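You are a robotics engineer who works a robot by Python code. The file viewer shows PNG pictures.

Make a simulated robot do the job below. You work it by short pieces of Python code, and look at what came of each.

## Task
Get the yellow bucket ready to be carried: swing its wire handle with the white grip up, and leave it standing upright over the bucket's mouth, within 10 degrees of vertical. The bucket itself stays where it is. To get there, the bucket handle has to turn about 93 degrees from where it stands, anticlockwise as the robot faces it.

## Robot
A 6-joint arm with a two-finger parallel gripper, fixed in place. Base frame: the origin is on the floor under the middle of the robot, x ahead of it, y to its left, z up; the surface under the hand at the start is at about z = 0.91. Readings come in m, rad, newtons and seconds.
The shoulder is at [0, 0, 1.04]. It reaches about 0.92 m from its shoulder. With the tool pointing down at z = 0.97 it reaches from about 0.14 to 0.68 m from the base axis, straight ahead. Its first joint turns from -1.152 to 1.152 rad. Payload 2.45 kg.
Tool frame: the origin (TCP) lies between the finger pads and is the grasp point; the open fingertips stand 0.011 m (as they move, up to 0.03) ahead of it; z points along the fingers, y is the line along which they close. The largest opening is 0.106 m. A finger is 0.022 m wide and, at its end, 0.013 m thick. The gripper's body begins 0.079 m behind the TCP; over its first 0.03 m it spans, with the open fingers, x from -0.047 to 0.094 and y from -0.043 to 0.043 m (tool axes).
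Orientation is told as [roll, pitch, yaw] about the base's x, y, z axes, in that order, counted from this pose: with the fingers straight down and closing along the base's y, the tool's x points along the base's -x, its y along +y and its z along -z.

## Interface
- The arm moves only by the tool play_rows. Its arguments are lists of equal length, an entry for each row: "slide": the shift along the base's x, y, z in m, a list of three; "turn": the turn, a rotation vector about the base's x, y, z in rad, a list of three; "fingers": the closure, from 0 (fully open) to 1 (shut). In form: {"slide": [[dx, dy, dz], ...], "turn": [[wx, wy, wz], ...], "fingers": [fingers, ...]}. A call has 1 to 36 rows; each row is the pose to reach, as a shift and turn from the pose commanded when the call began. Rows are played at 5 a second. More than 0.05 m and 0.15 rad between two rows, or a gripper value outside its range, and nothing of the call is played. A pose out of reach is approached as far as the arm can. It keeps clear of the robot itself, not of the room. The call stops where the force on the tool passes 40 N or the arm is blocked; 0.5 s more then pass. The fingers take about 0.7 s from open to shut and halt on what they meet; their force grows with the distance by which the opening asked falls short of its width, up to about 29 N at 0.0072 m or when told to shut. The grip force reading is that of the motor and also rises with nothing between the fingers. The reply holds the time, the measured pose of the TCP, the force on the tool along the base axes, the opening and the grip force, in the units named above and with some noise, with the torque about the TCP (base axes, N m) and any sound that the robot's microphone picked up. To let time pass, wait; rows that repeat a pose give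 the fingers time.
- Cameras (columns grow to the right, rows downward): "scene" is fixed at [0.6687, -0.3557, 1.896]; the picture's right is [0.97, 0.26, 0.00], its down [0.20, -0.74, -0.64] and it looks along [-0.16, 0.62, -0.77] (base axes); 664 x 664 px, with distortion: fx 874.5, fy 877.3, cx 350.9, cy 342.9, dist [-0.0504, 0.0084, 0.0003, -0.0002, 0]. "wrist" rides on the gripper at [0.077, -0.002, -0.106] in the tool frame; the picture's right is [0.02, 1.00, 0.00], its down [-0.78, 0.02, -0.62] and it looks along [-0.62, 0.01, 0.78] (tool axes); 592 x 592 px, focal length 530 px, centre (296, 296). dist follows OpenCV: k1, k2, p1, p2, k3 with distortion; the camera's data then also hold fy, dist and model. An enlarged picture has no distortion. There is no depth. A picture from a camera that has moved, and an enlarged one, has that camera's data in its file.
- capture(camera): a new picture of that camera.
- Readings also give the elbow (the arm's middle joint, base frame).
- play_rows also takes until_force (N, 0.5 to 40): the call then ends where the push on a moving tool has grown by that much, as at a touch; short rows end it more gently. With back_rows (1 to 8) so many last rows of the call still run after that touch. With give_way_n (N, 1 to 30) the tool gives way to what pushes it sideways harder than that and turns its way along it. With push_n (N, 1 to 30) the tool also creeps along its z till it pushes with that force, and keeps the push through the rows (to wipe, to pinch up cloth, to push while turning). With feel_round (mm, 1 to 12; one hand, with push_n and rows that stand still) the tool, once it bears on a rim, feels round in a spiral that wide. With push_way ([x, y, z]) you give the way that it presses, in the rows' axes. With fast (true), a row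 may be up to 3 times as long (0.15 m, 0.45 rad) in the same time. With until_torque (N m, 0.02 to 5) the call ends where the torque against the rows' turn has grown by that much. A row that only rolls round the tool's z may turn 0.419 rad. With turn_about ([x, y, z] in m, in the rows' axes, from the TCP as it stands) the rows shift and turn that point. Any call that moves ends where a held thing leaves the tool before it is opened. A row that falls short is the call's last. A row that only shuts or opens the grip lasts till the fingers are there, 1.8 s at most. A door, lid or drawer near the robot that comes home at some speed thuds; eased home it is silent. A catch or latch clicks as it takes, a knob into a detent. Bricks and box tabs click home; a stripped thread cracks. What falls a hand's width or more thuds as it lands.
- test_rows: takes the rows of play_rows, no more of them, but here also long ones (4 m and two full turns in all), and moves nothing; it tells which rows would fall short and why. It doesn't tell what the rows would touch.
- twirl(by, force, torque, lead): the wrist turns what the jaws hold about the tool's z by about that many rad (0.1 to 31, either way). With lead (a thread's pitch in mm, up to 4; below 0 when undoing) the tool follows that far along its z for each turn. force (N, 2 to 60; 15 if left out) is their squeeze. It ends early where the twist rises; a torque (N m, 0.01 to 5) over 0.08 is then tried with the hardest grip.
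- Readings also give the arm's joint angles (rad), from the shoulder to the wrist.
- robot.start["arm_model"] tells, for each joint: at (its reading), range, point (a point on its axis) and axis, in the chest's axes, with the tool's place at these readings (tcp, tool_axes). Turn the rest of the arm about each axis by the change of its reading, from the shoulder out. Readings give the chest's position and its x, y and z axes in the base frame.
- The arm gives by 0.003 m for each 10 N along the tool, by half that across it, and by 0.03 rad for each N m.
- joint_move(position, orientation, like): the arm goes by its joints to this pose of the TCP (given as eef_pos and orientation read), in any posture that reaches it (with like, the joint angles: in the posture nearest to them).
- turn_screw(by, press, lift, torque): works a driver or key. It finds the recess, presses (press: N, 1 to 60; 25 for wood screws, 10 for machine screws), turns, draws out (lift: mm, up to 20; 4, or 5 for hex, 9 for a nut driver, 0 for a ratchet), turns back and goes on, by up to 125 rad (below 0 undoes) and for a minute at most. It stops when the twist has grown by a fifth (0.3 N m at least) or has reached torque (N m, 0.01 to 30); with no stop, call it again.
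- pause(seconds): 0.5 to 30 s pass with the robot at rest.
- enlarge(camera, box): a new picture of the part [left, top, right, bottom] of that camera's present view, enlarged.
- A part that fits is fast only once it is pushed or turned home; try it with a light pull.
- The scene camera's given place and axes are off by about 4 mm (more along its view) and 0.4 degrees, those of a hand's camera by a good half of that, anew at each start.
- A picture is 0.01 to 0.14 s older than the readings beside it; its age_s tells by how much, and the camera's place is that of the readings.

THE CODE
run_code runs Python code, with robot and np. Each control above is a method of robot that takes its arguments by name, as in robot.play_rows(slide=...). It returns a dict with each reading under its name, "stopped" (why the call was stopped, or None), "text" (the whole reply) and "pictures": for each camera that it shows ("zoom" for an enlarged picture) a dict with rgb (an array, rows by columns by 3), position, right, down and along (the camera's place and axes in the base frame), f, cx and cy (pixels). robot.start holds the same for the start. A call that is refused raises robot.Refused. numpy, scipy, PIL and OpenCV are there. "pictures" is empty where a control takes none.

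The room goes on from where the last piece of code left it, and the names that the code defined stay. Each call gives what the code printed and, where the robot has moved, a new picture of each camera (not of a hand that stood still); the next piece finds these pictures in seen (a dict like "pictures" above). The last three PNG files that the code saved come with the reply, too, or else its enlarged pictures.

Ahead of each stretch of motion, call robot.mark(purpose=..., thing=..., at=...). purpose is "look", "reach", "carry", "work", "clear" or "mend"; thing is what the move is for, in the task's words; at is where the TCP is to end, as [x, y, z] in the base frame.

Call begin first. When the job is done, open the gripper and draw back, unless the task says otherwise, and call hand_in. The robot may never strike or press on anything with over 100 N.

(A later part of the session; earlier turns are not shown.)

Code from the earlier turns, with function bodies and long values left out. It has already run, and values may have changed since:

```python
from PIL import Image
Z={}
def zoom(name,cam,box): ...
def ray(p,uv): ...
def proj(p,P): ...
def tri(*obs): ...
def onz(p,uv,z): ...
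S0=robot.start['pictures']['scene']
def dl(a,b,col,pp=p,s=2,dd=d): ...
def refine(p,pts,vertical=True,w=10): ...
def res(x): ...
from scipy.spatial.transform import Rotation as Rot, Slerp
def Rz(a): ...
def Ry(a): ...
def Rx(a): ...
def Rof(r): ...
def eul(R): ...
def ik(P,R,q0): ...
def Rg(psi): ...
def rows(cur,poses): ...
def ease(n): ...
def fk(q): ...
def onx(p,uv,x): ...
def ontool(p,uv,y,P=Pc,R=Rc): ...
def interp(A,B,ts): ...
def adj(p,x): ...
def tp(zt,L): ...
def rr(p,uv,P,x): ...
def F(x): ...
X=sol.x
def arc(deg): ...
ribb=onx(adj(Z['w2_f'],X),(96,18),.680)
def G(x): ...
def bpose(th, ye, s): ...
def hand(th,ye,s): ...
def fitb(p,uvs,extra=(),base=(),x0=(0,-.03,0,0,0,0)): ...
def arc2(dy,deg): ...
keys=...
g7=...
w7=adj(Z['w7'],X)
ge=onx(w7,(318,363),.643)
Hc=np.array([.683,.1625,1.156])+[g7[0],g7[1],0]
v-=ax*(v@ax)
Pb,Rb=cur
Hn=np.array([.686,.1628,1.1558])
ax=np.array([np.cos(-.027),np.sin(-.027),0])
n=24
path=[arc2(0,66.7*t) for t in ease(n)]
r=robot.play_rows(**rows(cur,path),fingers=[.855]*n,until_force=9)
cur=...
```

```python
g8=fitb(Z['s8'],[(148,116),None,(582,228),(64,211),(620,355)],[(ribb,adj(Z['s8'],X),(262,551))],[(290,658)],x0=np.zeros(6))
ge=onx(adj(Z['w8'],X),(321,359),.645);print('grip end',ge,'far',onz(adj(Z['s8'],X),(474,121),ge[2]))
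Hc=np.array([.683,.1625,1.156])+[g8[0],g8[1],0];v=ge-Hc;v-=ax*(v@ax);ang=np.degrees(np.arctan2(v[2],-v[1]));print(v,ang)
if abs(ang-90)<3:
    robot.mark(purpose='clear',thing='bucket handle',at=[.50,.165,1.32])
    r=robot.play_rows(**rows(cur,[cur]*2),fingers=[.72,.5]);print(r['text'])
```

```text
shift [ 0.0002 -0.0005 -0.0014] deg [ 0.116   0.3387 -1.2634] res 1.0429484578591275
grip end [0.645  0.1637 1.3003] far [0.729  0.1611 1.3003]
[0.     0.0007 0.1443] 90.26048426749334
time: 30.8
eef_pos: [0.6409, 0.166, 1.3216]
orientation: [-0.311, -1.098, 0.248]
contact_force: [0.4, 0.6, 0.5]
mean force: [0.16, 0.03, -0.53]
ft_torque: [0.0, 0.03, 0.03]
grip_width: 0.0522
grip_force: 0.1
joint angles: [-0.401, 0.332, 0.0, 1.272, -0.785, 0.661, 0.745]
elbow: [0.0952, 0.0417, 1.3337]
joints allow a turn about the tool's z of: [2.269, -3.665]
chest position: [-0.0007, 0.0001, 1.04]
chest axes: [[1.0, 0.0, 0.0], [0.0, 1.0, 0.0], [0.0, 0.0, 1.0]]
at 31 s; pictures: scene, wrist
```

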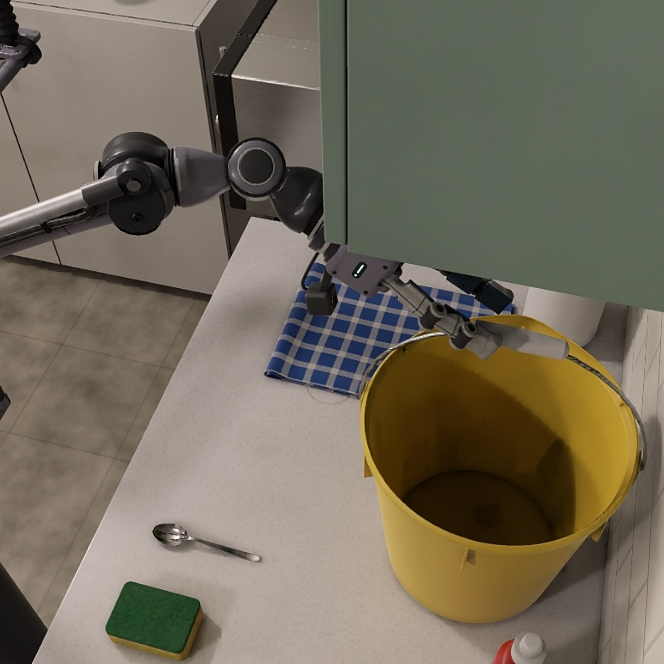

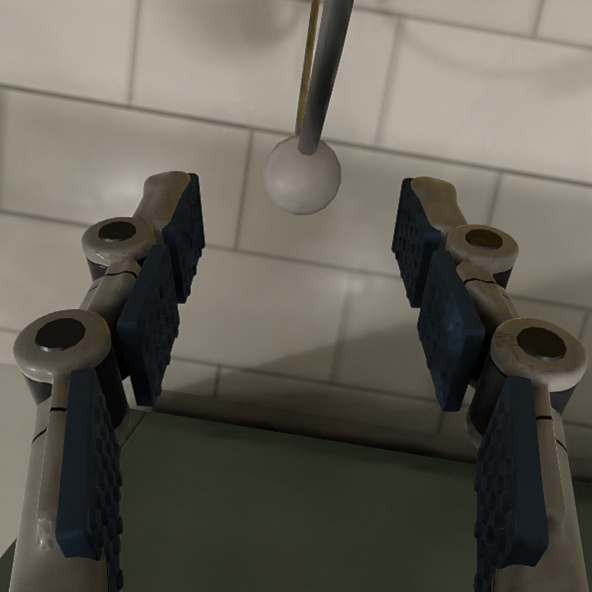

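```python
Pe=cur[0]+np.array([-.15,0,0.0])
n=9;path=interp(cur,(Pe,cur[1]),ease(n));fing=np.linspace(.42,0,n).tolist()
t=robot.test_rows(**rows(cur,path),fingers=fing)['text'];print(t)
if 'every row' in t:
    robot.mark(purpose='clear',thing='bucket handle',at=Pe.tolist())
    r=robot.play_rows(**rows(cur,path),fingers=fing);print(r['text']);cur=path[-1]
zoom('w9','wrist',[200,0,420,220]);zoom('s9','scene',[330,290,664,624])
```

```text
every row is in reach
time: 33.1
eef_pos: [0.4906, 0.165, 1.3207]
orientation: [-0.318, -1.095, 0.248]
contact_force: [-0.4, -0.6, -0.9]
ft_torque: [0.02, 0.0, -0.02]
grip_width: 0.1058
grip_force: 0.1
joint angles: [-0.574, -0.113, 0.0, 1.325, -0.915, 0.796, 0.918]
elbow: [-0.0288, -0.0187, 1.3512]
joints allow a turn about the tool's z of: [2.094, -3.84]
chest position: [-0.0007, 0.0001, 1.04]
chest axes: [[1.0, 0.0, 0.0], [0.0, 1.0, 0.0], [0.0, 0.0, 1.0]]
at 33 s; pictures: scene, wrist, w9.png, s9.png
```

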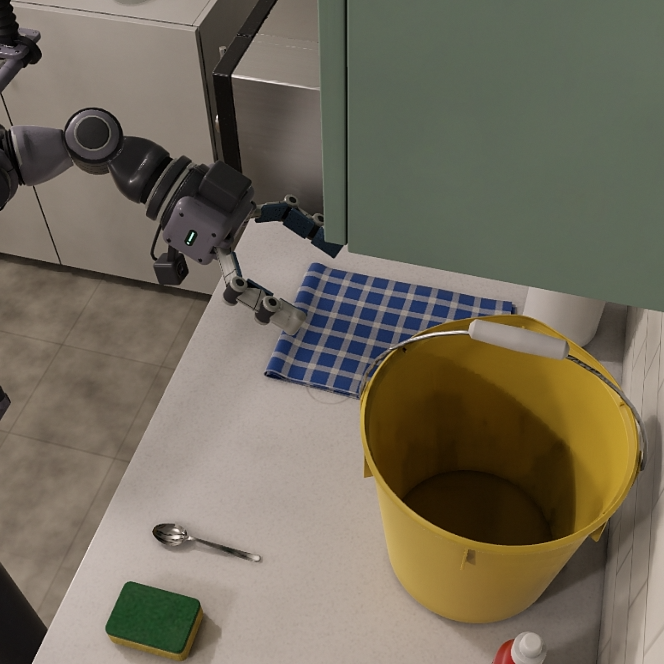

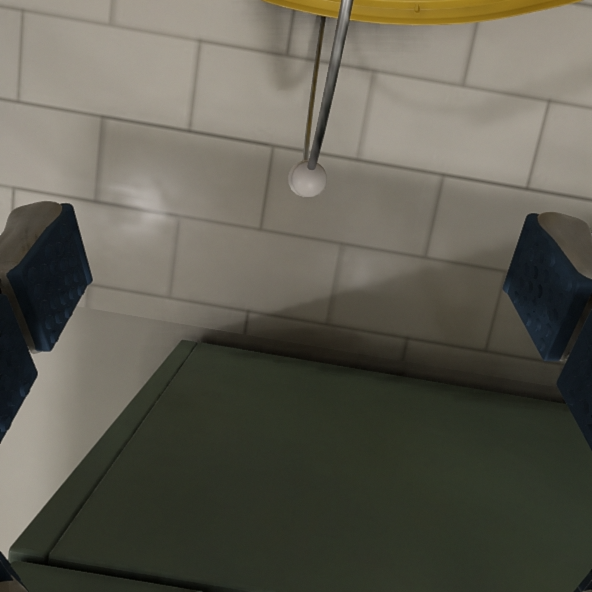

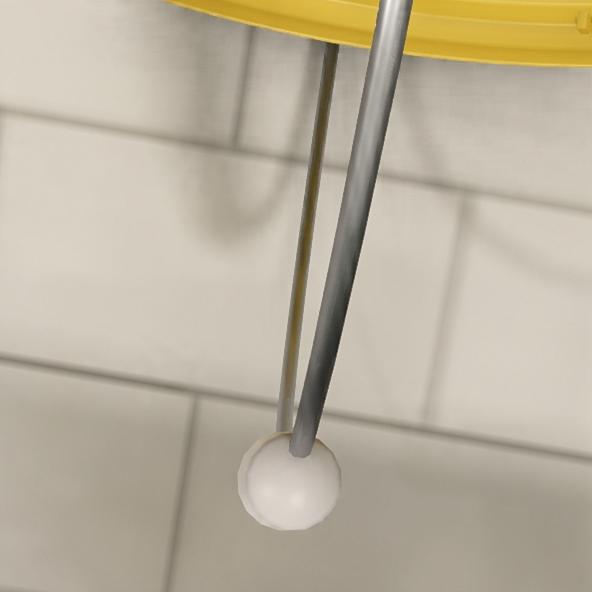

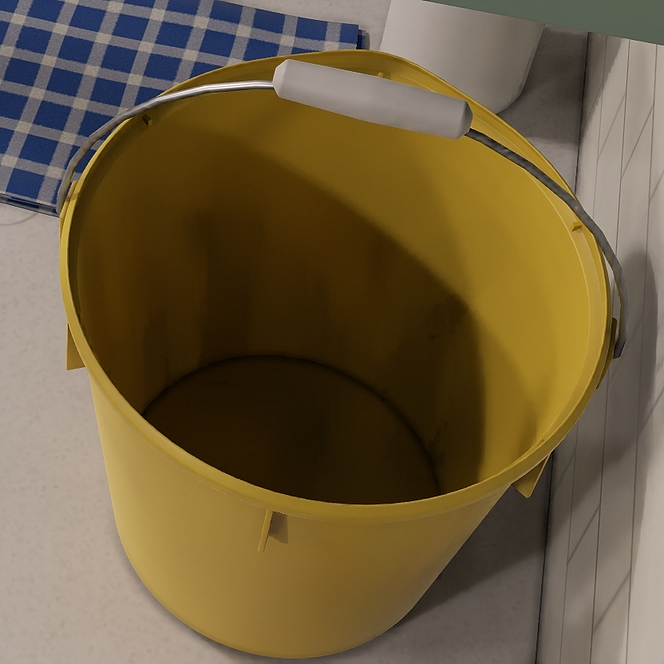

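```python
g9=fitb(Z['s9'],[(146,116),(380,75),(580,226),(62,211),(618,353)],[(ribb,adj(Z['s9'],X),(260,550))],[(290,658)],x0=np.zeros(6))
ge,e=tri((adj(Z['s9'],X),(283,79)),(adj(Z['w9'],X),(293,482)));gf=onz(adj(Z['s9'],X),(463,119),ge[2]);print(ge,e,gf)
Hc=np.array([.683,.1625,1.156])+[g9[0],g9[1],0];v=(ge+gf)/2-Hc;print(v,np.degrees(np.arctan2(v[2],-v[1])))
a=np.hstack([S0['rgb'][604:664,480:570],seen['scene']['rgb'][604:664,480:570]]);Image.fromarray(a).resize((1080,360),Image.BICUBIC).save('soap.png')
```

```text
shift [-0.0008 -0.0009 -0.0019] deg [-0.1148  0.2687 -1.0603] res 0.9571679330265676
[0.642  0.1643 1.2986] [np.float64(0.00016257590486353578), np.float64(0.00016257590486393544)] [0.7243 0.1625 1.2986]
[0.0009 0.0018 0.1426] 90.70503132060317
at 33 s; pictures: soap.png
```

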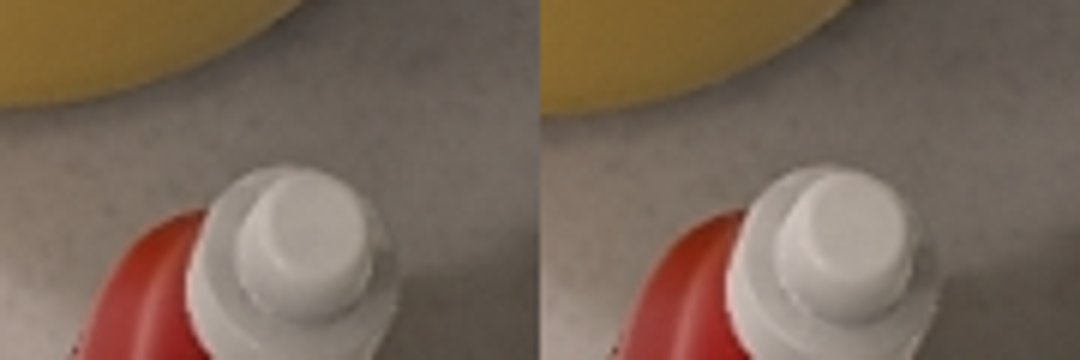

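Request:
hand_in()

```text
Handed in.
```

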